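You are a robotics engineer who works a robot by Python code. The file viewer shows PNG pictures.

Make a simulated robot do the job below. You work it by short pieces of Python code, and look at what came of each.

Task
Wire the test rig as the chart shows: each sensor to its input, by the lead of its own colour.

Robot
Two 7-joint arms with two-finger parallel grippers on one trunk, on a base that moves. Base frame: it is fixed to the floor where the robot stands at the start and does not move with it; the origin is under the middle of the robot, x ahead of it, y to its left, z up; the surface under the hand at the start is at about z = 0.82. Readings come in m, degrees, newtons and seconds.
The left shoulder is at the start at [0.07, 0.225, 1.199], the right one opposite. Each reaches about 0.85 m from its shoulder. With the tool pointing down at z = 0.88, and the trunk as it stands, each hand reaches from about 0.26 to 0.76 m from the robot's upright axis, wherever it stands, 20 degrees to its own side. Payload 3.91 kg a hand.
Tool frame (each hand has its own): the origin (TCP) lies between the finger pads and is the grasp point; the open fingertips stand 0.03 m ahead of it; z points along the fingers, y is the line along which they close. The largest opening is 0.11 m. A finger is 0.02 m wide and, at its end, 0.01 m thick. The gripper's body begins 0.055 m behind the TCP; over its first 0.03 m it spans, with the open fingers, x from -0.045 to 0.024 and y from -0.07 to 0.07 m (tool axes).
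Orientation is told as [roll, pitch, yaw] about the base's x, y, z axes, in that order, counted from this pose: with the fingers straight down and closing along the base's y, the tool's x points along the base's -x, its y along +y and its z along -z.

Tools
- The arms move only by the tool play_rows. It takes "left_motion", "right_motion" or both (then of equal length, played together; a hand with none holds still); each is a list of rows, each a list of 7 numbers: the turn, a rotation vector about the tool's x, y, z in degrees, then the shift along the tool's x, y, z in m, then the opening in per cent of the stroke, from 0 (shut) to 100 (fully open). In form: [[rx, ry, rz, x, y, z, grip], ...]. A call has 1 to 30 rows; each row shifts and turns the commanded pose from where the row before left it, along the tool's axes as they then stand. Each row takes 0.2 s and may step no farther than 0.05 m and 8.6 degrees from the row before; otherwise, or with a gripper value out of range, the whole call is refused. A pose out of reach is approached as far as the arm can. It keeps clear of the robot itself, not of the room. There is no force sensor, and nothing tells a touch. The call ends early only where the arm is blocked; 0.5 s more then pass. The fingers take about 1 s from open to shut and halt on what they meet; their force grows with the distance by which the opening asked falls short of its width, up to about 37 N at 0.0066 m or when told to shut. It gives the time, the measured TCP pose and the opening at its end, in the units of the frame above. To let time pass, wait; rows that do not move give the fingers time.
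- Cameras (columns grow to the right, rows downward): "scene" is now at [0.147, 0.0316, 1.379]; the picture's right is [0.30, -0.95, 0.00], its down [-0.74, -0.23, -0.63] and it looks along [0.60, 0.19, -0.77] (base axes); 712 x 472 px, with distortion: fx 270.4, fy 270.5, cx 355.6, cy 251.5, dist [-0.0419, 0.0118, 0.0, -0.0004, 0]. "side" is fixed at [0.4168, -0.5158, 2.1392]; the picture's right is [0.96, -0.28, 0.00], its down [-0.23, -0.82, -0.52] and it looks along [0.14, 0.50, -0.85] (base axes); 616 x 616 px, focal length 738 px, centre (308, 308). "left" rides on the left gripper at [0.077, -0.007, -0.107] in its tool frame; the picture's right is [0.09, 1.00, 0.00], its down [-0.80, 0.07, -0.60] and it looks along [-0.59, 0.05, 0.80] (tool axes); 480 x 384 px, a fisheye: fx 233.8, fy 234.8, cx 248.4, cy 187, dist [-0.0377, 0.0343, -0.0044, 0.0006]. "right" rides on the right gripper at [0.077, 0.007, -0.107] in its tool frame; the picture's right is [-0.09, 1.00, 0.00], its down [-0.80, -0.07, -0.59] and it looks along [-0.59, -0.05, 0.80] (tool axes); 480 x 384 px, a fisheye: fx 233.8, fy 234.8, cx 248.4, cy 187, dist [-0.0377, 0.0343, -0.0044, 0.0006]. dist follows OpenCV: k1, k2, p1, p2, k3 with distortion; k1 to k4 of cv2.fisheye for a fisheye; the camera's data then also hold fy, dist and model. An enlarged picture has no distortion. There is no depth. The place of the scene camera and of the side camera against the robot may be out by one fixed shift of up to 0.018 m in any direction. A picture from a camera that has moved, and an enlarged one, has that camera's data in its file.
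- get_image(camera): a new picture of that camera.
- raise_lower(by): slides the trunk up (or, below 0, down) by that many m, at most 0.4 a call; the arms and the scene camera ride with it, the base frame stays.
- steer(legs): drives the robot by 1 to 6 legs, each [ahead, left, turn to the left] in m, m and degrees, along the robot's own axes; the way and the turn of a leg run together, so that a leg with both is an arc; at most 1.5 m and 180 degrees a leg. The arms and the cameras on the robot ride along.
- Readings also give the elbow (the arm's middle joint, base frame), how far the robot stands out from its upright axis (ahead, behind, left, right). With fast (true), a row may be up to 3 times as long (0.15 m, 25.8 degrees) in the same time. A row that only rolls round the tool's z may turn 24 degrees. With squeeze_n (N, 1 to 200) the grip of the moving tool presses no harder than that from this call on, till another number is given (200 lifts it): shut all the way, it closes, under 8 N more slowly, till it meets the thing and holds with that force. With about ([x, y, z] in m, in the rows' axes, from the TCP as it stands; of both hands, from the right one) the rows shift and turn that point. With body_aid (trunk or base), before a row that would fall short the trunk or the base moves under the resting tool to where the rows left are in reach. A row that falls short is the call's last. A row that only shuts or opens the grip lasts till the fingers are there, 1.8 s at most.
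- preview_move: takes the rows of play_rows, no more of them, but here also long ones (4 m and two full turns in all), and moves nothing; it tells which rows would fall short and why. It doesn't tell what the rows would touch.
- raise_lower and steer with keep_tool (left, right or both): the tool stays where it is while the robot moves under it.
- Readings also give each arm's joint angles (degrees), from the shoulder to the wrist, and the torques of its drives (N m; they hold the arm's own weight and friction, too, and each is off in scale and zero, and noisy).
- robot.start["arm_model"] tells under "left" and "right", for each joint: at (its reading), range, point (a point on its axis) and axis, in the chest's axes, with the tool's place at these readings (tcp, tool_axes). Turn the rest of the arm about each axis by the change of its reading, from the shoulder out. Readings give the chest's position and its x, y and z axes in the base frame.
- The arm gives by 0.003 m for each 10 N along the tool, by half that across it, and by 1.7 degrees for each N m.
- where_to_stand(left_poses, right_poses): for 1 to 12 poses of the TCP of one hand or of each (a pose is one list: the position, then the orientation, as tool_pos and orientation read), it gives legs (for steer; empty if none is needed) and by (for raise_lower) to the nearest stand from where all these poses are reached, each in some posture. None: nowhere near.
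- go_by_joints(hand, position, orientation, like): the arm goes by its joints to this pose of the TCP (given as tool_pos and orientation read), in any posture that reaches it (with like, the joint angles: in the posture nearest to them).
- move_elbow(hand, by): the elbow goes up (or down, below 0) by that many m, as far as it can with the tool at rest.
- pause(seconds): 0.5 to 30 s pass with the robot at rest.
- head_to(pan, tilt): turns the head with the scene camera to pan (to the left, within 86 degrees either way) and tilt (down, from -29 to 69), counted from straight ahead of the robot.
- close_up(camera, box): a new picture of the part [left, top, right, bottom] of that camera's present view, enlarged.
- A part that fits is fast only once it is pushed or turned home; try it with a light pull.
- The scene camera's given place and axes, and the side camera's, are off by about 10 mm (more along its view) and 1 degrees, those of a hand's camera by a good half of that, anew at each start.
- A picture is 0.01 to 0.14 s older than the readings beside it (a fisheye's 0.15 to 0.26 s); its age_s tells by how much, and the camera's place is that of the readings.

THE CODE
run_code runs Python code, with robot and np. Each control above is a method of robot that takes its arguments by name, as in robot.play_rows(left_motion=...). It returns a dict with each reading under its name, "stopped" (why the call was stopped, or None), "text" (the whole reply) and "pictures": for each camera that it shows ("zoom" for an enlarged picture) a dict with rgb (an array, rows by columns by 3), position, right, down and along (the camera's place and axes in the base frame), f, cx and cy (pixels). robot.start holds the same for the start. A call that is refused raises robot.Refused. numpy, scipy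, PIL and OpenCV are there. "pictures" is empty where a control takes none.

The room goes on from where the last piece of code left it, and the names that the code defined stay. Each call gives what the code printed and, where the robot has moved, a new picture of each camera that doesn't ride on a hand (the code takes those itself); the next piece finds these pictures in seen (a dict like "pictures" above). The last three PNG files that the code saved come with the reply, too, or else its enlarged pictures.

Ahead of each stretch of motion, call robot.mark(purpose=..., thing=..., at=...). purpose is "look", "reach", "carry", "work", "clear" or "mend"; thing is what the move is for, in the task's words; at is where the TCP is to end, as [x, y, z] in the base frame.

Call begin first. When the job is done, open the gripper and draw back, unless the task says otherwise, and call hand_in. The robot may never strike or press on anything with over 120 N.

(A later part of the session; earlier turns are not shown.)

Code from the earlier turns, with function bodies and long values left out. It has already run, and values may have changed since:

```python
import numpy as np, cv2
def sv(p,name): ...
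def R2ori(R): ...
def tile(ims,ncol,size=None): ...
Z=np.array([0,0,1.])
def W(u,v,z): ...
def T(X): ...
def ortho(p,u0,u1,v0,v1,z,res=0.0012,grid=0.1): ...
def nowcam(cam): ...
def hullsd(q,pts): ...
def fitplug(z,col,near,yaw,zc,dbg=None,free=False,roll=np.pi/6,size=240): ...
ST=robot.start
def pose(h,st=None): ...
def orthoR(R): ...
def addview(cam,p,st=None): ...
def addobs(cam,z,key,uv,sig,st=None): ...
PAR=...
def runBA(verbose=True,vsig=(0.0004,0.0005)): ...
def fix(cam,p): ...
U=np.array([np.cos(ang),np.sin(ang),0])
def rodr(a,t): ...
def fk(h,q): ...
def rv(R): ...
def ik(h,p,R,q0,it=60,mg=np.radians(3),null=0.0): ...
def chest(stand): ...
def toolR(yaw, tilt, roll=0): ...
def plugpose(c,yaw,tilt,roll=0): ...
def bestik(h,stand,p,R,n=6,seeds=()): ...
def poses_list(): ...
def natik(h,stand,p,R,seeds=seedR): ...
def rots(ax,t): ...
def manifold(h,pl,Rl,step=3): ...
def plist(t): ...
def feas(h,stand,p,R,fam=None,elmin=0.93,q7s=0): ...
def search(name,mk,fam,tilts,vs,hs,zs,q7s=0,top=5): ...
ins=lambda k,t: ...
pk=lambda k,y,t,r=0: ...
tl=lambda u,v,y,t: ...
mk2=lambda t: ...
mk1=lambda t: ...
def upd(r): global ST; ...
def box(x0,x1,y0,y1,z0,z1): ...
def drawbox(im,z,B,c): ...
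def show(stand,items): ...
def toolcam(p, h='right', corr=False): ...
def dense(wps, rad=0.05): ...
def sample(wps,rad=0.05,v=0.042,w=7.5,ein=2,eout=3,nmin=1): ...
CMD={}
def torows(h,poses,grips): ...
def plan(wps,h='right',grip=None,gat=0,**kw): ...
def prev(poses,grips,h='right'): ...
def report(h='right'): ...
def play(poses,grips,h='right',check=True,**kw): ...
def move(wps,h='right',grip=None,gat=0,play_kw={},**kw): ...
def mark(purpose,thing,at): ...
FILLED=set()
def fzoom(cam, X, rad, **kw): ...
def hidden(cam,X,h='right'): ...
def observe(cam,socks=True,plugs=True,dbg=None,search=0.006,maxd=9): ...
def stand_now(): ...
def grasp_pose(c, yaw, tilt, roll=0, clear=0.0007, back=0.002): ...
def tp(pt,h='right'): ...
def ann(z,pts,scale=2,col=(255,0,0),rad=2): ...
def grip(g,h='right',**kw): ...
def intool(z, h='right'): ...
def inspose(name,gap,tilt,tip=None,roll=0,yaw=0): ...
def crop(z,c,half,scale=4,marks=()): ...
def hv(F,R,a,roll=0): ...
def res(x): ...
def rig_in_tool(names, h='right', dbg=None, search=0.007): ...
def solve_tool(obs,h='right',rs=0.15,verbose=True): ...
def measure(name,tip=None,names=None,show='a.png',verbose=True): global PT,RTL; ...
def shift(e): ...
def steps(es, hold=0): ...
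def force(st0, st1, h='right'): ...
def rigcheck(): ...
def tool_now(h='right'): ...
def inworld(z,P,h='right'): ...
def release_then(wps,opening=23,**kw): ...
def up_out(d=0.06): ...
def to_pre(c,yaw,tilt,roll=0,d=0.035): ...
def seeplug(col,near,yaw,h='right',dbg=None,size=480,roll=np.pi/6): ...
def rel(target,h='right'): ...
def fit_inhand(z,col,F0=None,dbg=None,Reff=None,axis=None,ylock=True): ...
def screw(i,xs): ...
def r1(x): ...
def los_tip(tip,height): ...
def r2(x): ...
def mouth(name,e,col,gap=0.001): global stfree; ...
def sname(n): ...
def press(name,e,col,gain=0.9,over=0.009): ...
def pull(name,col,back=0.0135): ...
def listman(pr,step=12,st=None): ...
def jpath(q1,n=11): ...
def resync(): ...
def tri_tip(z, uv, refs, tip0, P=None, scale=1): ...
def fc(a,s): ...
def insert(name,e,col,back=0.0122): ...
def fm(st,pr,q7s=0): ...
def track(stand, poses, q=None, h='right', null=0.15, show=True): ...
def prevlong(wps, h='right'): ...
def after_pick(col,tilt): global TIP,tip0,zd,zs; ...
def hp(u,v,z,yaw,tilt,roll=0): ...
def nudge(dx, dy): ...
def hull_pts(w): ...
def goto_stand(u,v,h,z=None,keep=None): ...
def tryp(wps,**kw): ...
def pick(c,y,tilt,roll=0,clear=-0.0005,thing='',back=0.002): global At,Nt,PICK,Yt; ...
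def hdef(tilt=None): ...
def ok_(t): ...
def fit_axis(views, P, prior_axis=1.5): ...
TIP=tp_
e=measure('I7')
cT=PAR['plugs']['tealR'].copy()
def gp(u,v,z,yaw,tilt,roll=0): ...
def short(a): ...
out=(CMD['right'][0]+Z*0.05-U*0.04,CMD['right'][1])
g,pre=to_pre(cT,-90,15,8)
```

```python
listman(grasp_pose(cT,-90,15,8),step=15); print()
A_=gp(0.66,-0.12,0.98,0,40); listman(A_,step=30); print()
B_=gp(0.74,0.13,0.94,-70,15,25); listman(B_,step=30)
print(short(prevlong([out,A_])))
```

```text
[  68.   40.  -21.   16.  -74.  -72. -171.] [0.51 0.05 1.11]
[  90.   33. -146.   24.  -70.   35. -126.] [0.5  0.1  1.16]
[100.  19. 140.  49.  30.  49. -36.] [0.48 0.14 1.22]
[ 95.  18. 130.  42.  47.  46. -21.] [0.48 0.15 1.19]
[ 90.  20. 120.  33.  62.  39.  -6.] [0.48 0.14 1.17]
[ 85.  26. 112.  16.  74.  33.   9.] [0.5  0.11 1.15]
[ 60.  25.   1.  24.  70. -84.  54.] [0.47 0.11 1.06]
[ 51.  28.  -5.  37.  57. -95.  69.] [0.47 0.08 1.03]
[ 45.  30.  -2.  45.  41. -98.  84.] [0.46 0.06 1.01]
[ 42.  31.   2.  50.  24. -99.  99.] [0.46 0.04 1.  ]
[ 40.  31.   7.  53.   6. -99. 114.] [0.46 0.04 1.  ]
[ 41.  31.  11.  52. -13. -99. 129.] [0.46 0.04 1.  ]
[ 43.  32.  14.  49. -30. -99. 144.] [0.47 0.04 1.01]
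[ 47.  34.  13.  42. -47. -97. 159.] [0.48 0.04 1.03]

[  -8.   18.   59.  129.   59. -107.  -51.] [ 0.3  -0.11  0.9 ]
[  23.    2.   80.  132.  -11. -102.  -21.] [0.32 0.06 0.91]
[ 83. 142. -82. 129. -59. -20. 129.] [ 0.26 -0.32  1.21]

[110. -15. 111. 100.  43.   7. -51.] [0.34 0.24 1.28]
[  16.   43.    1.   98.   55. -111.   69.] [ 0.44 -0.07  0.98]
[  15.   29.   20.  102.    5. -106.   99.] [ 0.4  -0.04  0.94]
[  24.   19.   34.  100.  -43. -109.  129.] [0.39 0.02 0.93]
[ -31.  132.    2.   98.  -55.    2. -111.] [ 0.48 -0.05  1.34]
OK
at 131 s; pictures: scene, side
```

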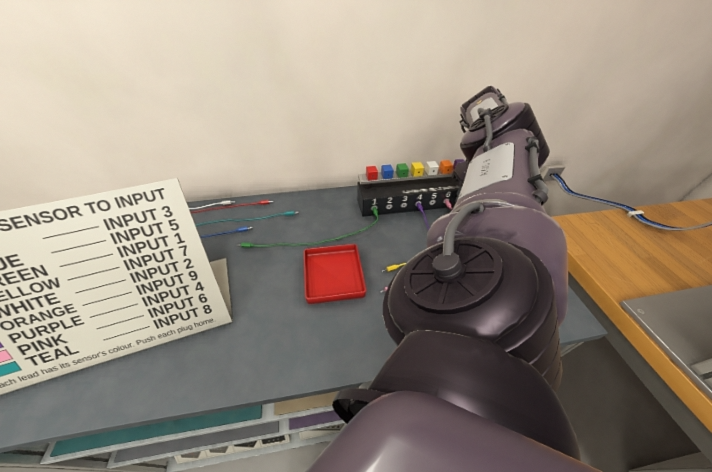

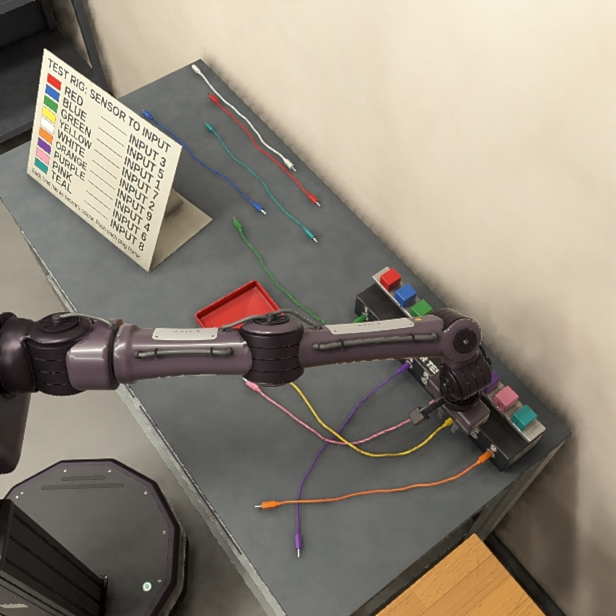

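```python
import inspect
ps=nowcam('side'); pc=nowcam('scene')
print(type(ps), ST['right_joint angles'], stand_now())
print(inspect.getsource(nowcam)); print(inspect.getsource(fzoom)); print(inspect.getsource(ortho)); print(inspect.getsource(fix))
print(robot.start['arm_model']['right'])
```

```text
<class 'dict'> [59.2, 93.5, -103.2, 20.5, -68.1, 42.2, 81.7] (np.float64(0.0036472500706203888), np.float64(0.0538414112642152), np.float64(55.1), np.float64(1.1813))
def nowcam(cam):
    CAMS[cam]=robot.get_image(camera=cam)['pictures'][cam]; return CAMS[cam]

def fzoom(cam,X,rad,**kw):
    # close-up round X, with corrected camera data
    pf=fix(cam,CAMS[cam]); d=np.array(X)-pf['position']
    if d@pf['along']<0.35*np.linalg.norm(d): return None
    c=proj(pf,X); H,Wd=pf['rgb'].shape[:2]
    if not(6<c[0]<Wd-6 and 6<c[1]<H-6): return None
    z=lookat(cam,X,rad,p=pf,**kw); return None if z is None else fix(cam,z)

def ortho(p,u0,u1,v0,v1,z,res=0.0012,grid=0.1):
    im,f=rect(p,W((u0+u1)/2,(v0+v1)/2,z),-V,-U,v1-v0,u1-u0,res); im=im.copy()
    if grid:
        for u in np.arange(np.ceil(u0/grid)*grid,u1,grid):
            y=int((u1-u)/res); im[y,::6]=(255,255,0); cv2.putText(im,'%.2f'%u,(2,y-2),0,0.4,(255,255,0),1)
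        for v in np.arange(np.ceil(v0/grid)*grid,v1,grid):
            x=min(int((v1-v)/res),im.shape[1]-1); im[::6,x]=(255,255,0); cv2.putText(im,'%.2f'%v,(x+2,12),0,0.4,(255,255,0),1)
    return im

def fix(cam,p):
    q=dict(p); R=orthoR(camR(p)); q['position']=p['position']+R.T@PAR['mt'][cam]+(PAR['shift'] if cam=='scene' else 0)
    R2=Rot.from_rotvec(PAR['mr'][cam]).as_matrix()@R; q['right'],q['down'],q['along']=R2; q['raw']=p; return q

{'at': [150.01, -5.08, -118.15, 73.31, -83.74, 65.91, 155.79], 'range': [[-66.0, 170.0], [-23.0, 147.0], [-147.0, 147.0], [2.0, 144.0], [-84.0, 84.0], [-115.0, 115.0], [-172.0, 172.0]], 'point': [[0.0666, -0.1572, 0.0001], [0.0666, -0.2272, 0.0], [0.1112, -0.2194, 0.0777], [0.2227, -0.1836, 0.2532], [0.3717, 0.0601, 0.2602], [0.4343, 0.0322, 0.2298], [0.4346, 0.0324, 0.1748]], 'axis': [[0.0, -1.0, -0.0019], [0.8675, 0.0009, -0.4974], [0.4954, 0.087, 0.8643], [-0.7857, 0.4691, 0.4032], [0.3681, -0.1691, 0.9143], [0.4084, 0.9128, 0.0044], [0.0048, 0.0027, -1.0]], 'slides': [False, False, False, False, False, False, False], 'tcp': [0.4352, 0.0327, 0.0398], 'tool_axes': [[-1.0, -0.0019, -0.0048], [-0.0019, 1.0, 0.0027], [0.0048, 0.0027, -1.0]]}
at 131 s; pictures: none, as the robot has not moved
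```

```python
ps=nowcam('side'); pc=nowcam('scene')
sv(ortho(fix('side',ps),0.2,0.98,-0.6,0.85,0.8263,res=0.0009),'a.png')
sv(np.ascontiguousarray(cv2.resize(pc['rgb'],None,fx=2,fy=2,interpolation=cv2.INTER_CUBIC)),'b.png')
```

```text
at 131 s; pictures: a.png, b.png
```

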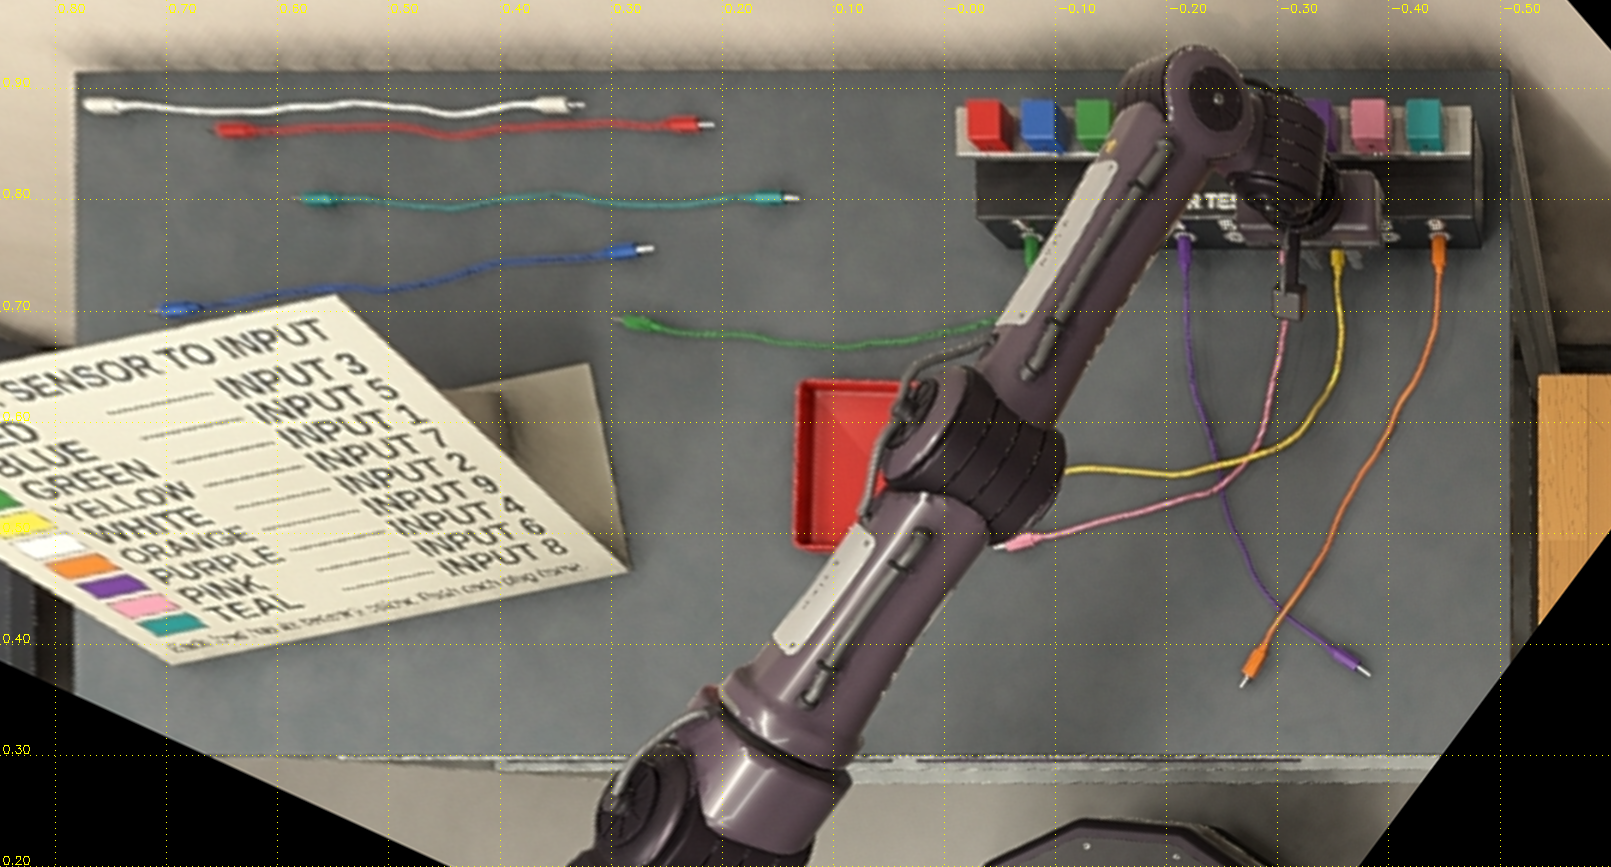

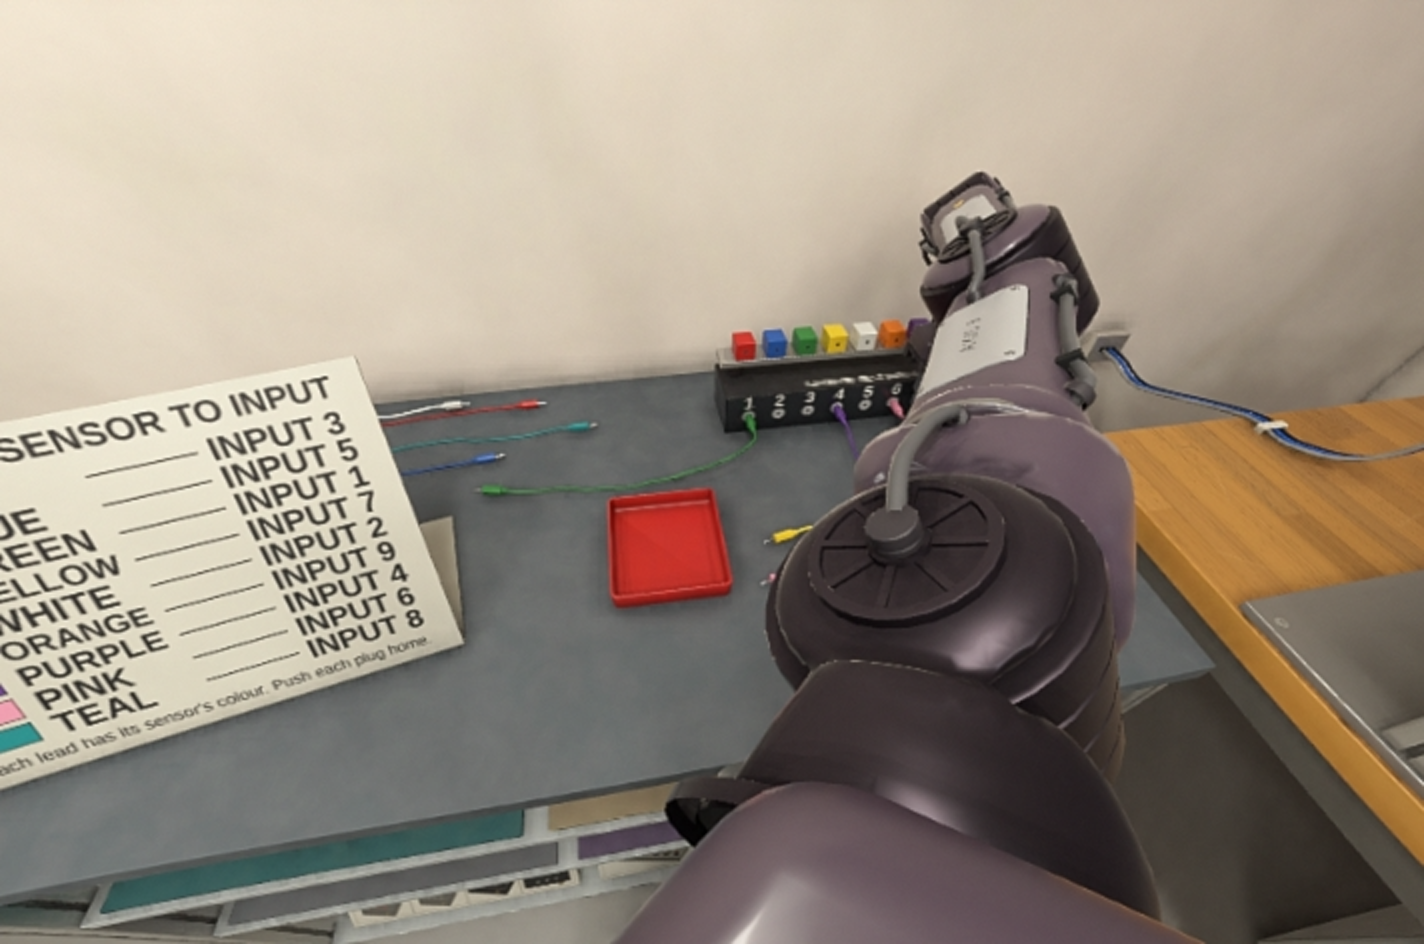

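```python
np.set_printoptions(suppress=True,linewidth=160)
st=stand_now()
def jp(q0,q1,n=21,st=None):
    c,Rc=chest(st or stand_now()); o=[]
    for t in np.linspace(0,1,n):
        x,R,Ps,_=fk('right',np.radians(q0)+(np.radians(q1)-np.radians(q0))*t)
        o.append(np.r_[T(c+Rc@(x+R[:,2]*0.03)),T(c+Rc@Ps[5]),T(c+Rc@Ps[3]),T(c+Rc@(x+R@[0.09,0,-0.107]))])
    return np.array(o)
p0,R0=CMD['right']
out=(p0+Z*0.05-U*0.04,R0)
for A in [gp(0.66,-0.30,0.96,0,10),gp(0.60,-0.25,0.98,0,10),gp(0.62,-0.15,0.98,0,20)]:
    po,gr=plan([out,A]); q=track(st,po); qd=np.degrees(q)
    for Bp in [gp(0.80,0.154,0.93,-90,15,8),gp(0.76,0.14,0.95,-85,15,15),gp(0.74,0.13,0.94,-70,15,25),gp(0.72,0.10,0.96,-80,10,15)]:
        c,Rc=chest(st); Q,el=manifold('right',Rc.T@(Bp[0]-c),Rc.T@Bp[1],step=6)
        best=[]
        for qq in np.degrees(Q):
            if qq[5]>0 or qq[6]<0: continue
            o=jp(qd,qq); best.append((o[:,0].max(),o[:,2].min(),o[:,8].min(),o[:,1].max(),qq.round(0)))
        best.sort(key=lambda b:b[0]); print(T(Bp[0]).round(2),[ (np.round(b[:4],2),b[4]) for b in best[:1]])
```

```text
rows 7 max err 0.0000 min margin 11 (j2, row 6) elbow low [ 0.45 -0.22  1.21] end q [ 47. 136. -81.  88. -57.  27. 110.]
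[0.8  0.16 0.96] [(array([0.96, 0.93, 1.04, 0.15]), array([  52.,   31.,   23.,   52.,  -47., -115.,  153.]))]
[0.75 0.15 0.98] []
[0.73 0.13 0.96] [(array([0.83, 0.94, 0.94, 0.25]), array([  30.,   15.,   41.,   96.,  -64., -113.,  141.]))]
[0.71 0.1  0.99] []
  rows 8 max err 0.0002 min margin 3 (j2, row 6) elbow low [ 0.45 -0.22  1.21] end q [ 66. 144. -75. 105. -76.  15. 113.]
[0.8  0.16 0.96] [(array([0.93, 0.93, 1.04, 0.15]), array([  52.,   31.,   23.,   52.,  -47., -115.,  153.]))]
[0.75 0.15 0.98] []
[0.73 0.13 0.96] [(array([0.81, 0.94, 0.94, 0.23]), array([  30.,   15.,   41.,   96.,  -64., -113.,  141.]))]
[0.71 0.1  0.99] []
  rows 10 max err 0.0001 min margin 5 (j2, row 9) elbow low [ 0.45 -0.22  1.21] end q [ 65. 142. -70. 121. -67.   5. 133.]
[0.8  0.16 0.96] [(array([0.92, 0.93, 1.04, 0.15]), array([  52.,   31.,   23.,   52.,  -47., -115.,  153.]))]
[0.75 0.15 0.98] []
[0.73 0.13 0.96] [(array([0.79, 0.94, 0.93, 0.27]), array([  21.,   21.,   32.,  101.,  -34., -107.,  123.]))]
[0.71 0.1  0.99] []
at 131 s; pictures: none, as the robot has not moved
```

```python
A=gp(0.63,-0.20,0.975,0,22)
print(tryp([out,A]))
mark('clear','yellow plug in input 7',A[0])
po,gr=plan([out,A],ein=2,eout=2); r=play(po,gr)
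qd=np.array(ST['right_joint angles']); st=stand_now(); print(st)
for Bp in [gp(0.78,0.15,0.95,-85,15,12),gp(0.76,0.14,0.95,-80,15,18),gp(0.74,0.13,0.94,-70,15,25),gp(0.76,0.14,0.95,-70,18,20)]:
    c,Rc=chest(st); Q,el=manifold('right',Rc.T@(Bp[0]-c),Rc.T@Bp[1],step=6)
    print(T(Bp[0]).round(2))
    for qq in np.degrees(Q):
        if qq[5]>0 or qq[6]<0: continue
        o=jp(qd,qq); print('   ',qq.round(0),'maxu %.2f minz %.2f elbowz %.2f maxv %.2f'%(o[:,0].max(),o[:,2].min(),o[:,8].min(),o[:,1].max()))
```

```text
(9, 'every row is in reach')
["right joints allow a turn about the tool's z of: [50.0, -290.0]"]
t 133.2 tcp [ 0.6182 -0.2     1.0024] grip 0.0256 read-cmd [-1.3 -0.   1.4] cam-cmd [-2.   0.9  0.4] rot [ 0.18  0.14 -0.18]
  q [73.1, 144.7, -75.7, 115.0, -68.5, 3.6, 120.5] el [ 0.25 -0.3   1.25] chest z 1.1781 tq [-3.91, 3.92, 8.33, -1.25, 0.69, -0.19, 0.05]
(np.float64(0.0015206526272502027), np.float64(0.05443939396785417), np.float64(55.1), np.float64(1.1781))
[0.77 0.16 0.98]
    [  39.   34.   10.   74.    2. -115.  111.] maxu 0.90 minz 0.95 elbowz 1.00 maxv 0.15
    [  39.   33.   13.   74.   -7. -115.  117.] maxu 0.89 minz 0.95 elbowz 1.00 maxv 0.15
[0.75 0.15 0.98]
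    [  28.   39.    4.   87.   26. -114.   93.] maxu 0.87 minz 0.95 elbowz 0.98 maxv 0.17
    [  28.   37.    8.   87.   17. -114.   99.] maxu 0.86 minz 0.95 elbowz 0.98 maxv 0.18
    [  28.   34.   12.   88.    7. -113.  105.] maxu 0.86 minz 0.95 elbowz 0.97 maxv 0.19
    [  28.   32.   15.   88.   -2. -113.  111.] maxu 0.85 minz 0.95 elbowz 0.97 maxv 0.19
    [  29.   30.   19.   88.  -11. -113.  117.] maxu 0.85 minz 0.95 elbowz 0.96 maxv 0.20
    [  31.   28.   22.   87.  -20. -114.  123.] maxu 0.85 minz 0.95 elbowz 0.96 maxv 0.19
    [  32.   26.   25.   86.  -29. -115.  129.] maxu 0.85 minz 0.95 elbowz 0.96 maxv 0.19
[0.73 0.13 0.96]
    [  19.   47.   -5.   96.   64. -113.   63.] maxu 0.85 minz 0.94 elbowz 0.99 maxv 0.18
    [  17.   43.    1.   98.   54. -111.   69.] maxu 0.84 minz 0.94 elbowz 0.98 maxv 0.20
    [  15.   40.    6.   99.   44. -109.   75.] maxu 0.83 minz 0.94 elbowz 0.96 maxv 0.22
    [  15.   37.   10.  100.   34. -108.   81.] maxu 0.82 minz 0.94 elbowz 0.95 maxv 0.24
    [  15.   34.   14.  101.   24. -107.   87.] maxu 0.82 minz 0.94 elbowz 0.95 maxv 0.25
    [  15.   32.   17.  102.   15. -106.   93.] maxu 0.81 minz 0.94 elbowz 0.94 maxv 0.26
    [  16.   29.   20.  102.    5. -106.   99.] maxu 0.81 minz 0.94 elbowz 0.93 maxv 0.26
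    [  17.   27.   23.  102.   -5. -106.  105.] maxu 0.80 minz 0.94 elbowz 0.93 maxv 0.26
    [  18.   25.   26.  102.  -15. -106.  111.] maxu 0.80 minz 0.94 elbowz 0.93 maxv 0.26
    [  20.   23.   29.  101.  -24. -107.  117.] maxu 0.80 minz 0.94 elbowz 0.93 maxv 0.26
    [  22.   21.   32.  100.  -34. -108.  123.] maxu 0.80 minz 0.94 elbowz 0.93 maxv 0.26
    [  24.   19.   35.   99.  -44. -109.  129.] maxu 0.80 minz 0.94 elbowz 0.93 maxv 0.25
    [  27.   17.   38.   98.  -54. -111.  135.] maxu 0.80 minz 0.94 elbowz 0.93 maxv 0.24
    [  31.   15.   41.   96.  -64. -113.  141.] maxu 0.80 minz 0.94 elbowz 0.94 maxv 0.22
[0.75 0.15 0.98]
    [  28.   46.   -7.   87.   51. -114.   69.] maxu 0.87 minz 0.95 elbowz 1.00 maxv 0.15
    [  26.   43.   -2.   89.   42. -113.   75.] maxu 0.86 minz 0.95 elbowz 0.99 maxv 0.17
    [  25.   40.    3.   90.   33. -112.   81.] maxu 0.86 minz 0.95 elbowz 0.98 maxv 0.19
    [  24.   38.    7.   91.   23. -111.   87.] maxu 0.85 minz 0.95 elbowz 0.97 maxv 0.20
    [  24.   36.   10.   92.   14. -110.   93.] maxu 0.84 minz 0.95 elbowz 0.96 maxv 0.21
    [  24.   33.   14.   92.    5. -110.   99.] maxu 0.84 minz 0.95 elbowz 0.96 maxv 0.21
    [  25.   31.   17.   92.   -5. -110.  105.] maxu 0.84 minz 0.95 elbowz 0.96 maxv 0.22
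    [  26.   29.   20.   92.  -14. -110.  111.] maxu 0.83 minz 0.95 elbowz 0.95 maxv 0.22
    [  27.   27.   23.   91.  -23. -111.  117.] maxu 0.83 minz 0.95 elbowz 0.95 maxv 0.22
    [  29.   26.   26.   90.  -32. -111.  123.] maxu 0.83 minz 0.95 elbowz 0.95 maxv 0.21
    [  31.   24.   29.   89.  -42. -113.  129.] maxu 0.83 minz 0.95 elbowz 0.96 maxv 0.20
    [  34.   22.   32.   87.  -51. -114.  135.] maxu 0.83 minz 0.95 elbowz 0.96 maxv 0.19
at 133 s; pictures: scene, side
```

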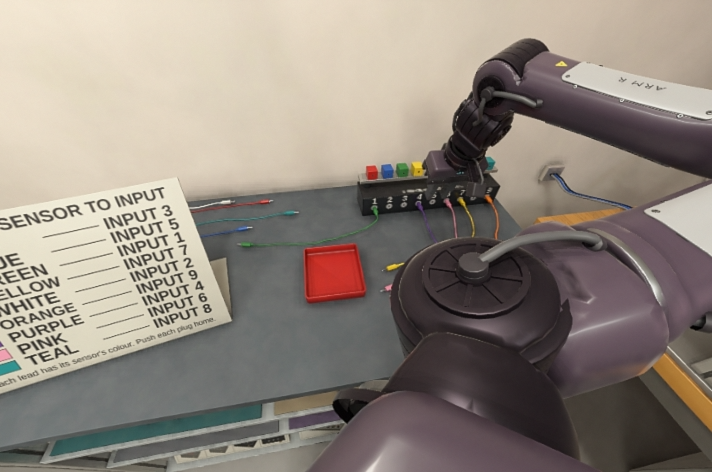

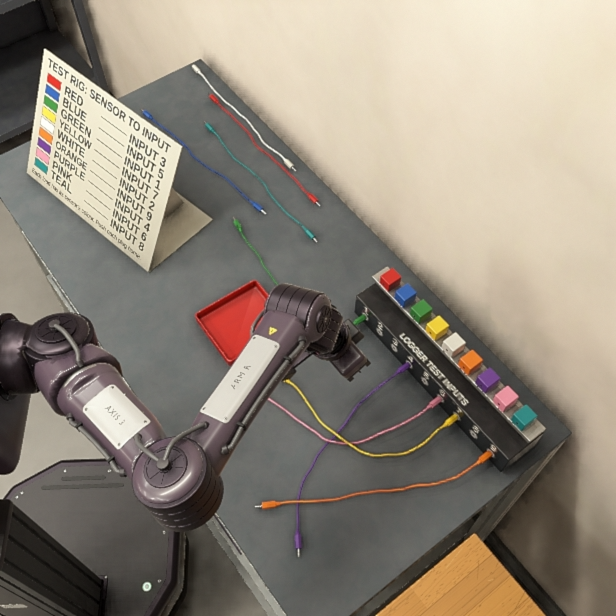

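```python
Bp=gp(0.76,0.14,0.95,-70,18,20); q1=[26,29,20,92,-14,-110,111]
print(jp(qd,q1,n=15).round(2))
```

```text
[[ 0.63 -0.2   0.97  0.55 -0.2   1.18  0.25 -0.31  1.25  0.49 -0.2   1.07]
 [ 0.7  -0.16  1.01  0.58 -0.15  1.2   0.3  -0.3   1.25  0.55 -0.17  1.08]
 [ 0.76 -0.09  1.05  0.6  -0.1   1.21  0.34 -0.29  1.25  0.6  -0.12  1.09]
 [ 0.79 -0.02  1.09  0.62 -0.04  1.23  0.38 -0.27  1.25  0.64 -0.06  1.11]
 [ 0.82  0.05  1.13  0.63  0.01  1.24  0.42 -0.25  1.24  0.66  0.01  1.12]
 [ 0.83  0.11  1.17  0.63  0.06  1.24  0.45 -0.22  1.22  0.67  0.07  1.13]
 [ 0.83  0.16  1.2   0.62  0.11  1.25  0.47 -0.19  1.2   0.68  0.12  1.14]
 [ 0.83  0.2   1.22  0.62  0.14  1.26  0.49 -0.17  1.17  0.68  0.17  1.16]
 [ 0.83  0.22  1.23  0.62  0.17  1.26  0.5  -0.14  1.15  0.68  0.21  1.16]
 [ 0.83  0.22  1.23  0.62  0.19  1.26  0.51 -0.11  1.11  0.68  0.24  1.17]
 [ 0.83  0.21  1.2   0.62  0.2   1.25  0.5  -0.08  1.08  0.68  0.26  1.16]
 [ 0.83  0.2   1.16  0.63  0.2   1.24  0.49 -0.06  1.05  0.68  0.26  1.15]
 [ 0.82  0.18  1.1   0.64  0.2   1.22  0.48 -0.04  1.01  0.69  0.26  1.13]
 [ 0.8   0.16  1.03  0.66  0.19  1.19  0.45 -0.02  0.98  0.69  0.26  1.09]
 [ 0.76  0.14  0.95  0.67  0.18  1.14  0.42  0.    0.95  0.68  0.25  1.04]]
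at 133 s; pictures: none, as the robot has not moved
```

```python
def jdev(q0,q1,n=21):
    c,Rc=chest(stand_now()); X=np.array([c+Rc@fk('right',np.radians(q0)+(np.radians(q1)-np.radians(q0))*t)[0] for t in np.linspace(0,1,n)])
    a,b=X[0],X[-1]; s=np.clip((X-a)@(b-a)/((b-a)@(b-a)),0,1); return np.linalg.norm(X-a-s[:,None]*(b-a),axis=1).max()
import itertools
res_=[]
for u,v,z,yaw,tilt,roll in itertools.product([0.70,0.74],[0.06,0.12],[0.96,1.0,1.04],[-70,-50,-30],[20,35,50],[15,30]):
    Bp=gp(u,v,z,yaw,tilt,roll); c,Rc=chest(st); Q,el=manifold('right',Rc.T@(Bp[0]-c),Rc.T@Bp[1],step=10)
    for qq in np.degrees(Q):
        if qq[5]>-30 or qq[6]<0 or abs(qq[4])>45 or qq[1]>60 or qq[5]<-108: continue
        d=jdev(qd,qq,11)
        if d<0.19:
            o=jp(qd,qq,11); res_.append((d,(u,v,z,yaw,tilt,roll),qq.round(0),o[:,0].max().round(2),o[:,8].min().round(2)))
res_.sort(key=lambda r:(r[1][3],r[1][4],r[0]))
print(len(res_))
for r in res_[:40]: print('%.3f'%r[0],*r[1:])
```

```text
43
0.150 (0.74, 0.12, 0.96, -50, 50, 30) [   9.   48.    5.  105.  -30. -106.  139.] 0.81 0.98
0.155 (0.74, 0.12, 0.96, -50, 50, 30) [   8.   52.   -0.  106.  -13. -105.  129.] 0.81 1.0
0.163 (0.74, 0.12, 0.96, -50, 50, 30) [   8.   57.   -6.  107.    3. -105.  119.] 0.82 1.02
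0.189 (0.74, 0.06, 0.96, -50, 50, 30) [  -4.   46.   21.  111.  -36. -102.  139.] 0.78 0.97
0.159 (0.74, 0.12, 0.96, -30, 50, 30) [ -7.  47.  21. 115. -35. -87. 129.] 0.76 0.98
0.163 (0.7, 0.12, 0.96, -30, 50, 30) [-11.  44.  22. 123. -34. -91. 129.] 0.75 0.97
0.170 (0.7, 0.12, 0.96, -30, 50, 30) [-14.  47.  20. 123. -18. -91. 119.] 0.76 0.98
0.171 (0.74, 0.12, 0.96, -30, 50, 30) [ -9.  47.  20. 116. -22. -86. 119.] 0.77 0.98
0.172 (0.74, 0.12, 0.96, -30, 50, 15) [  4.  42.  16. 110. -31. -99. 109.] 0.78 0.96
0.173 (0.74, 0.12, 1.04, -30, 50, 15) [  11.   48.   11.  113.    0. -106.   79.] 0.8 0.99
0.173 (0.7, 0.12, 0.96, -30, 50, 15) [  -0.   39.   16.  118.  -30. -103.  109.] 0.77 0.95
0.174 (0.74, 0.12, 1.04, -30, 50, 15) [  13.   42.   16.  113.  -18. -107.   89.] 0.79 0.97
0.174 (0.74, 0.12, 1.0, -30, 50, 15) [  12.   36.   20.  110.  -43. -105.  109.] 0.78 0.95
0.175 (0.7, 0.12, 0.96, -30, 50, 15) [  -3.   45.   12.  118.  -11. -102.   99.] 0.77 0.97
0.175 (0.7, 0.12, 1.0, -30, 50, 15) [   1.   46.   12.  120.   -4. -107.   89.] 0.78 0.97
0.175 (0.74, 0.12, 1.04, -30, 50, 15) [  10.   54.    5.  113.   18. -107.   69.] 0.81 1.01
0.175 (0.74, 0.12, 1.0, -30, 50, 30) [ -0.  41.  24. 117. -35. -92. 119.] 0.76 0.96
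0.176 (0.74, 0.12, 1.0, -30, 50, 15) [   8.   41.   17.  112.  -26. -103.   99.] 0.79 0.96
0.176 (0.7, 0.12, 0.96, -30, 50, 30) [-17.  50.  17. 124.  -2. -90. 109.] 0.76 0.99
0.176 (0.7, 0.12, 1.0, -30, 50, 15) [  -1.   54.    5.  120.   16. -107.   79.] 0.79 1.0
0.177 (0.7, 0.12, 1.0, -30, 50, 15) [   4.   39.   17.  119.  -24. -107.   99.] 0.77 0.95
0.177 (0.74, 0.12, 0.96, -30, 50, 15) [  2.  45.  13. 111. -16. -98.  99.] 0.79 0.97
0.178 (0.74, 0.12, 1.0, -30, 50, 15) [   6.   45.   13.  112.   -9. -102.   89.] 0.79 0.97
0.178 (0.7, 0.12, 0.96, -30, 50, 15) [  -5.   51.    7.  118.    7. -102.   89.] 0.78 0.99
0.180 (0.7, 0.12, 1.0, -30, 50, 30) [ -4.  37.  25. 125. -35. -96. 119.] 0.75 0.94
0.180 (0.7, 0.12, 0.96, -30, 50, 30) [-18.  53.  13. 124.  13. -90.  99.] 0.77 1.0
0.181 (0.7, 0.12, 1.04, -30, 50, 30) [  -7.   55.   12.  126.   27. -101.   79.] 0.78 1.01
0.182 (0.74, 0.12, 0.96, -30, 50, 30) [-11.  48.  17. 116.  -8. -86. 109.] 0.77 0.98
0.182 (0.74, 0.12, 1.0, -30, 50, 15) [   4.   50.    8.  112.    8. -102.   79.] 0.8 0.99
0.183 (0.7, 0.12, 1.0, -30, 50, 30) [ -8.  42.  22. 125. -17. -95. 109.] 0.76 0.96
0.184 (0.74, 0.12, 1.0, -30, 50, 30) [ -3.  43.  22. 118. -20. -91. 109.] 0.77 0.96
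0.184 (0.7, 0.12, 0.96, -30, 50, 15) [  -4.   57.   -0.  118.   25. -103.   79.] 0.79 1.01
0.184 (0.74, 0.12, 0.96, -30, 50, 15) [  0.  48.   9. 111.   0. -98.  89.] 0.79 0.98
0.184 (0.7, 0.12, 1.04, -30, 50, 30) [  -5.   47.   18.  126.    7. -100.   89.] 0.77 0.98
0.184 (0.7, 0.12, 1.0, -30, 50, 30) [-13.  52.  13. 125.  19. -95.  89.] 0.77 1.0
0.184 (0.74, 0.12, 1.04, -30, 50, 30) [  7.  37.  26. 118. -33. -97. 109.] 0.77 0.95
0.184 (0.7, 0.12, 1.0, -30, 50, 30) [-11.  47.  18. 126.   1. -95.  99.] 0.76 0.98
0.186 (0.7, 0.12, 0.96, -30, 50, 30) [-17.  56.   7. 123.  29. -91.  89.] 0.77 1.01
0.186 (0.7, 0.12, 1.0, -30, 50, 30) [-12.  58.   7. 124.  37. -96.  79.] 0.78 1.02
0.187 (0.74, 0.12, 1.0, -30, 50, 15) [   5.   55.    1.  112.   26. -103.   69.] 0.81 1.01
at 133 s; pictures: none, as the robot has not moved
```

```python
CH=[np.array([0.467,0.283,0.82]),np.array([0.61,0.313,1.085]),np.array([0.656,0.32,0.82])]
def segd(p,a,b):
    s=np.clip((p-a)@(b-a)/((b-a)@(b-a)),0,1); return np.linalg.norm(p-a-s*(b-a))
def chartd(q,st):
    c,Rc=chest(st); x,R,Ps,_=fk('right',np.radians(q))
    pts=[(Ps[4],0.06),(Ps[5],0.055),((Ps[3]+Ps[4])/2,0.055),(Ps[3],0.07),(x+R@[0.085,0,-0.107],0.03),(x+R@[0,0.05,-0.07],0.03),(x+R@[0,-0.05,-0.07],0.03),(x+R@[0,0,-0.13],0.05)]
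    o=[]
    for p,r in pts:
        p=T(c+Rc@p); 
        d=min(segd(p,CH[0],CH[1]),segd(p,CH[1],CH[2]),segd(p,CH[1],np.array([0.53,0.72,1.085])))
        o.append(d-r)
    return min(o)
res_=[]
for u,v,z,yaw,tilt,roll in itertools.product([0.74,0.77],[0.05,0.09,0.12],[0.94,0.97],[-60,-50,-40],[30,40,50],[15,25,35]):
    Bp=gp(u,v,z,yaw,tilt,roll); c,Rc=chest(st); Q,el=manifold('right',Rc.T@(Bp[0]-c),Rc.T@Bp[1],step=10)
    for qq in np.degrees(Q):
        if qq[5]>-30 or qq[6]<0 or abs(qq[4])>40 or qq[1]>60 or qq[5]<-110: continue
        d=jdev(qd,qq,11)
        if d<0.185:
            o=jp(qd,qq,11); cd=min(chartd(qd+(qq-qd)*t,st) for t in np.linspace(0.5,1,6)); res_.append((d,(u,v,z,yaw,tilt,roll),qq.round(0),o[:,0].max().round(2),o[:,8].min().round(2),round(cd,3)))
res_.sort(key=lambda r:-r[5])
print(len(res_))
for r in res_[:25]: print('%.3f'%r[0],*r[1:])
```

```text
170
0.182 (0.77, 0.05, 0.94, -60, 50, 35) [  -0.   53.   11.  102.  -29. -101.  149.] 0.82 1.0 0.074
0.184 (0.77, 0.05, 0.97, -60, 50, 35) [   0.   54.   12.  104.  -20. -103.  139.] 0.82 1.0 0.073
0.178 (0.77, 0.05, 0.97, -60, 50, 35) [   4.   50.   15.  103.  -36. -105.  149.] 0.81 0.99 0.073
0.185 (0.77, 0.09, 0.94, -40, 50, 15) [   7.   45.   13.  100.  -34. -100.  119.] 0.81 0.97 0.073
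0.178 (0.77, 0.05, 0.94, -50, 50, 35) [-10.  53.  20. 107. -35. -92. 149.] 0.79 1.0 0.07
0.184 (0.77, 0.09, 0.97, -50, 50, 25) [   7.   55.    2.  102.    2. -103.  109.] 0.83 1.01 0.07
0.145 (0.77, 0.09, 0.94, -40, 50, 35) [ -9.  56.  17. 108. -37. -85. 149.] 0.79 1.01 0.069
0.177 (0.77, 0.09, 0.97, -50, 50, 25) [   8.   51.    6.  102.  -13. -103.  119.] 0.82 1.0 0.069
0.184 (0.77, 0.09, 0.97, -50, 50, 15) [  17.   45.    8.   96.  -29. -110.  119.] 0.83 0.98 0.068
0.171 (0.77, 0.09, 0.94, -50, 50, 25) [   9.   47.    9.   99.  -37. -102.  139.] 0.82 0.98 0.067
0.171 (0.77, 0.09, 0.97, -50, 50, 25) [  10.   48.   10.  101.  -29. -104.  129.] 0.82 0.99 0.067
0.185 (0.77, 0.09, 0.94, -50, 50, 25) [   5.   53.    3.  101.   -7. -100.  119.] 0.83 1.0 0.065
0.177 (0.77, 0.09, 0.94, -50, 50, 25) [   6.   50.    6.  100.  -22. -101.  129.] 0.82 0.99 0.065
0.172 (0.77, 0.09, 0.94, -40, 50, 25) [ -1.  49.  15. 105. -32. -92. 129.] 0.8 0.98 0.065
0.179 (0.77, 0.05, 0.94, -40, 50, 35) [-21.  55.  29. 111. -38. -81. 149.] 0.77 1.02 0.063
0.181 (0.77, 0.09, 0.94, -50, 50, 35) [ -2.  59.  -1. 105.  11. -95. 119.] 0.82 1.02 0.063
0.151 (0.77, 0.09, 0.94, -50, 50, 35) [  1.  54.   8. 103. -32. -95. 149.] 0.81 1.0 0.062
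0.160 (0.77, 0.09, 0.94, -40, 50, 35) [-11.  55.  17. 109. -25. -85. 139.] 0.79 1.01 0.062
0.168 (0.77, 0.09, 0.97, -60, 50, 35) [  11.   58.   -5.  100.   -1. -105.  129.] 0.84 1.02 0.062
0.156 (0.77, 0.09, 0.97, -60, 50, 35) [  13.   50.    4.   99.  -32. -107.  149.] 0.83 1.0 0.062
0.183 (0.74, 0.09, 0.97, -50, 50, 25) [   3.   56.    2.  108.    6. -107.  109.] 0.81 1.01 0.061
0.181 (0.74, 0.12, 0.97, -40, 50, 15) [  10.   55.   -5.  106.   14. -107.   89.] 0.82 1.01 0.061
0.183 (0.77, 0.09, 0.94, -40, 50, 25) [ -3.  50.  14. 106. -18. -92. 119.] 0.8 0.99 0.061
0.161 (0.77, 0.09, 0.97, -60, 50, 35) [  11.   54.    0.  100.  -17. -106.  139.] 0.83 1.01 0.061
0.184 (0.77, 0.12, 0.97, -40, 50, 15) [  14.   53.   -4.  100.   10. -103.   89.] 0.84 1.01 0.061
at 133 s; pictures: none, as the robot has not moved
```

```python
Bp=gp(0.77,0.09,0.97,-60,50,35); q1=[11,54,0,100,-17,-106,139]
o=jp(qd,q1,n=11); print(o.round(2))
assert o[:,0].max()<0.84
mark('reach','teal lead',Bp[0])
r=upd(robot.go_by_joints(hand='right',position=[float(a) for a in Bp[0]],orientation=[float(a) for a in R2ori(Bp[1])],like=[float(a) for a in q1]))
print(r['text'][:200]); CMD['right']=Bp; report()
cT=W(0.80,0.154,PAR['zp'])
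g,pre=to_pre(cT,-90,15,8)
print(tryp(pre)); print(tryp([pre[1],g]))
```

```text
[[ 0.63 -0.2   0.97  0.55 -0.2   1.18  0.25 -0.31  1.25  0.49 -0.2   1.07]
 [ 0.71 -0.16  1.01  0.58 -0.14  1.2   0.3  -0.3   1.26  0.56 -0.16  1.08]
 [ 0.77 -0.09  1.05  0.61 -0.08  1.2   0.35 -0.28  1.27  0.61 -0.1   1.08]
 [ 0.81 -0.01  1.08  0.62 -0.01  1.2   0.4  -0.25  1.26  0.64 -0.03  1.08]
 [ 0.83  0.07  1.1   0.63  0.05  1.19  0.43 -0.23  1.24  0.67  0.04  1.08]
 [ 0.83  0.12  1.12  0.62  0.1   1.18  0.46 -0.2   1.22  0.67  0.11  1.07]
 [ 0.83  0.16  1.12  0.62  0.14  1.17  0.48 -0.18  1.18  0.68  0.17  1.06]
 [ 0.82  0.17  1.11  0.61  0.18  1.15  0.49 -0.15  1.14  0.67  0.21  1.05]
 [ 0.82  0.16  1.08  0.61  0.19  1.14  0.49 -0.14  1.1   0.67  0.23  1.04]
 [ 0.8   0.13  1.03  0.61  0.2   1.11  0.48 -0.12  1.05  0.68  0.24  1.02]
 [ 0.77  0.09  0.97  0.62  0.2   1.08  0.46 -0.12  1.01  0.68  0.23  0.98]]
t: 137.0
left_tool_pos: [-0.326, 0.46, 1.182]
left_orientation: [-0.1, 0.1, 76.0]
left_grip_width: 0.11
left_joint angles: [16.8, 143.9, 0.3, 115.2, -83.3, 55.6, 110.3]
left_joint torques: [4.63, 7.45
t 137.0 tcp [0.7497 0.1039 0.9839] grip 0.0256 read-cmd [-0.6  0.5 -0.8] cam-cmd [-0.2  0.7 -1.7] rot [ 0.23 -0.13  0.05]
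  q [8.9, 54.9, 0.8, 100.9, -13.4, -105.3, 137.2] el [ 0.45 -0.12  1.02] chest z 1.1803 tq [9.59, 11.78, 7.08, 5.27, 0.75, 0.13, 0.05]
(10, 'every row is in reach')
(10, 'every row is in reach')
at 137 s; pictures: scene, side
```

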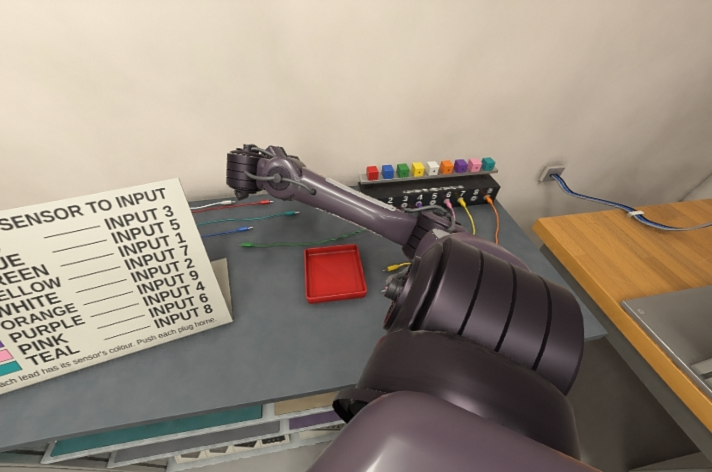

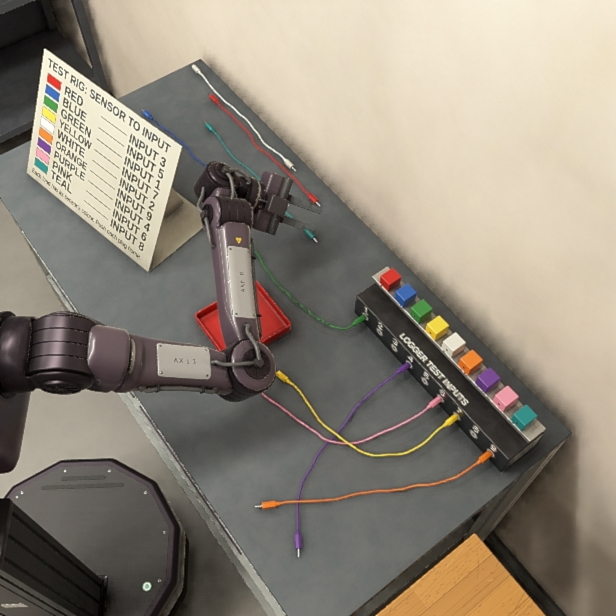

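```python
print(T(PAR['plugs']['tealR'][0]) if isinstance(PAR['plugs']['tealR'],(tuple,list)) else PAR['plugs']['tealR'], list(PAR['plugs'].keys()))
g,pre=to_pre(cT,-90,15,8)
mark('reach','teal lead',g[0])
po,gr=plan(pre); play(po,gr)
dbg=[]; c,y=seeplug('teal',cT,-90,dbg=dbg); sv(tile(dbg,2),'a.png')
```

```text
[0.6935 0.4301 0.8268] ['blueR', 'greenL', 'greenR', 'orangeL', 'orangeR', 'pinkL', 'pinkR', 'purpleL', 'purpleR', 'redR', 'tealR', 'whiteR', 'yellowL']
["right joints allow a turn about the tool's z of: [130.0, -120.0]"]
t 139.5 tcp [0.7934 0.1734 0.8883] grip 0.0256 read-cmd [1.9 0.6 1.1] cam-cmd [ 0.2  1.9 -0.2] rot [ 0.08 -0.09 -0.16]
  q [41.0, 31.2, 10.5, 57.3, -6.2, -104.7, 123.0] el [0.46 0.04 1.  ] chest z 1.18 tq [14.38, 7.99, 2.8, 8.24, 0.22, -0.01, -0.05]
plug [0.8035 0.1542 0.8263] yaw -90.1 fit 0.13 off [3.5 0.2 0. ]
at 140 s; pictures: scene, side, a.png
```

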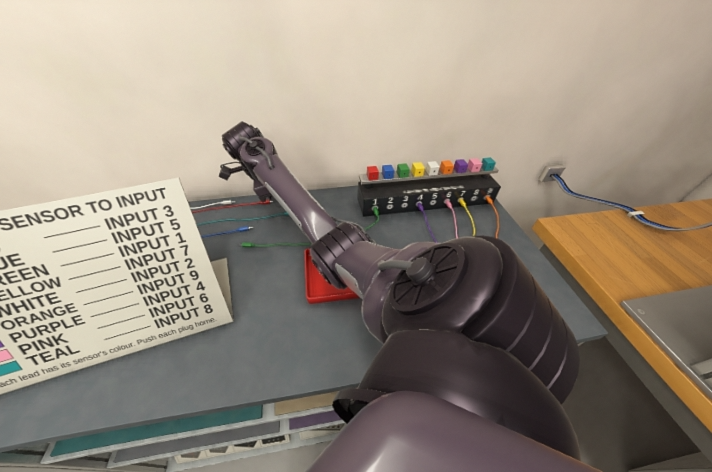

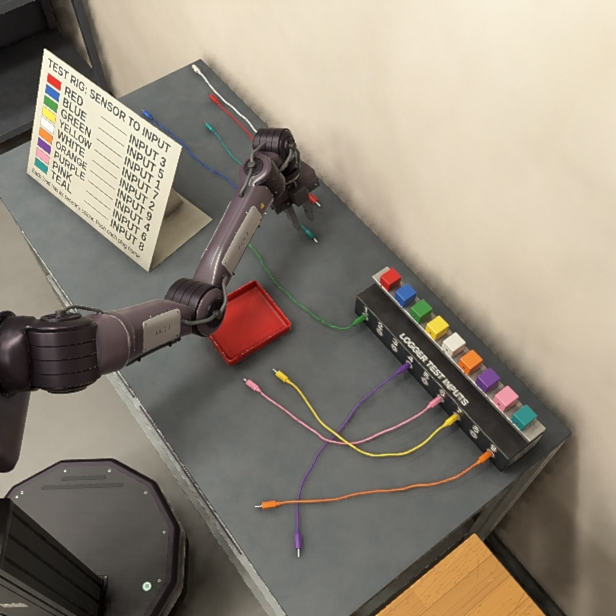

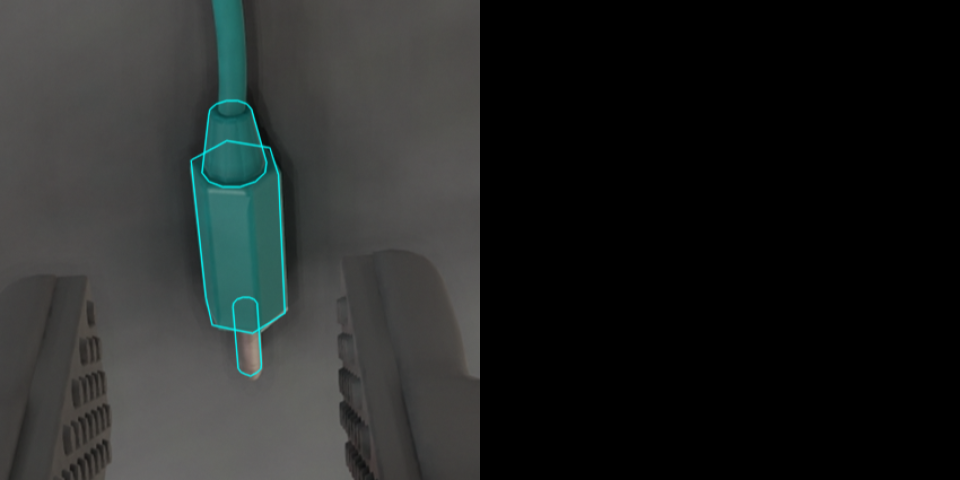

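```python
pick(c,y,15,8,clear=-0.0008,thing='teal lead'); after_pick('teal',15); print(PICK['w'],TIP)
```

```text
["right joints allow a turn about the tool's z of: [120.0, -360.0]"]
t 140.7 tcp [0.7996 0.1644 0.8542] grip 0.0255 read-cmd [0.9 1.6 1.7] cam-cmd [0.4 3.2 1. ] rot [-0.04 -0.04 -0.15]
  q [40.1, 31.5, 10.5, 52.6, -5.4, -99.4, 122.4] el [0.46 0.04 1.  ] chest z 1.1801 tq [13.74, 8.33, 1.77, 6.85, 0.28, -0.08, -0.1]
t 141.4 tcp [0.8001 0.1634 0.8541] grip 0.0103 read-cmd [1.4 0.7 1.6] cam-cmd [0.2 2.3 0.8] rot [-0.02  0.02 -0.21]
  q [40.3, 31.5, 10.4, 52.3, -5.4, -99.3, 122.4] el [0.46 0.04 1.  ] chest z 1.18 tq [14.12, 8.21, 2.28, 7.67, 0.3, 0.26, 0.02]
in hand: ahead 37.22 side -0.73 height -6.49 roll -17 rms 0.032
ahead 0.028046317748178038
0.0103 [-0.0274 -0.0003  0.036 ]
at 141 s; pictures: scene, side, a.png, b.png
```

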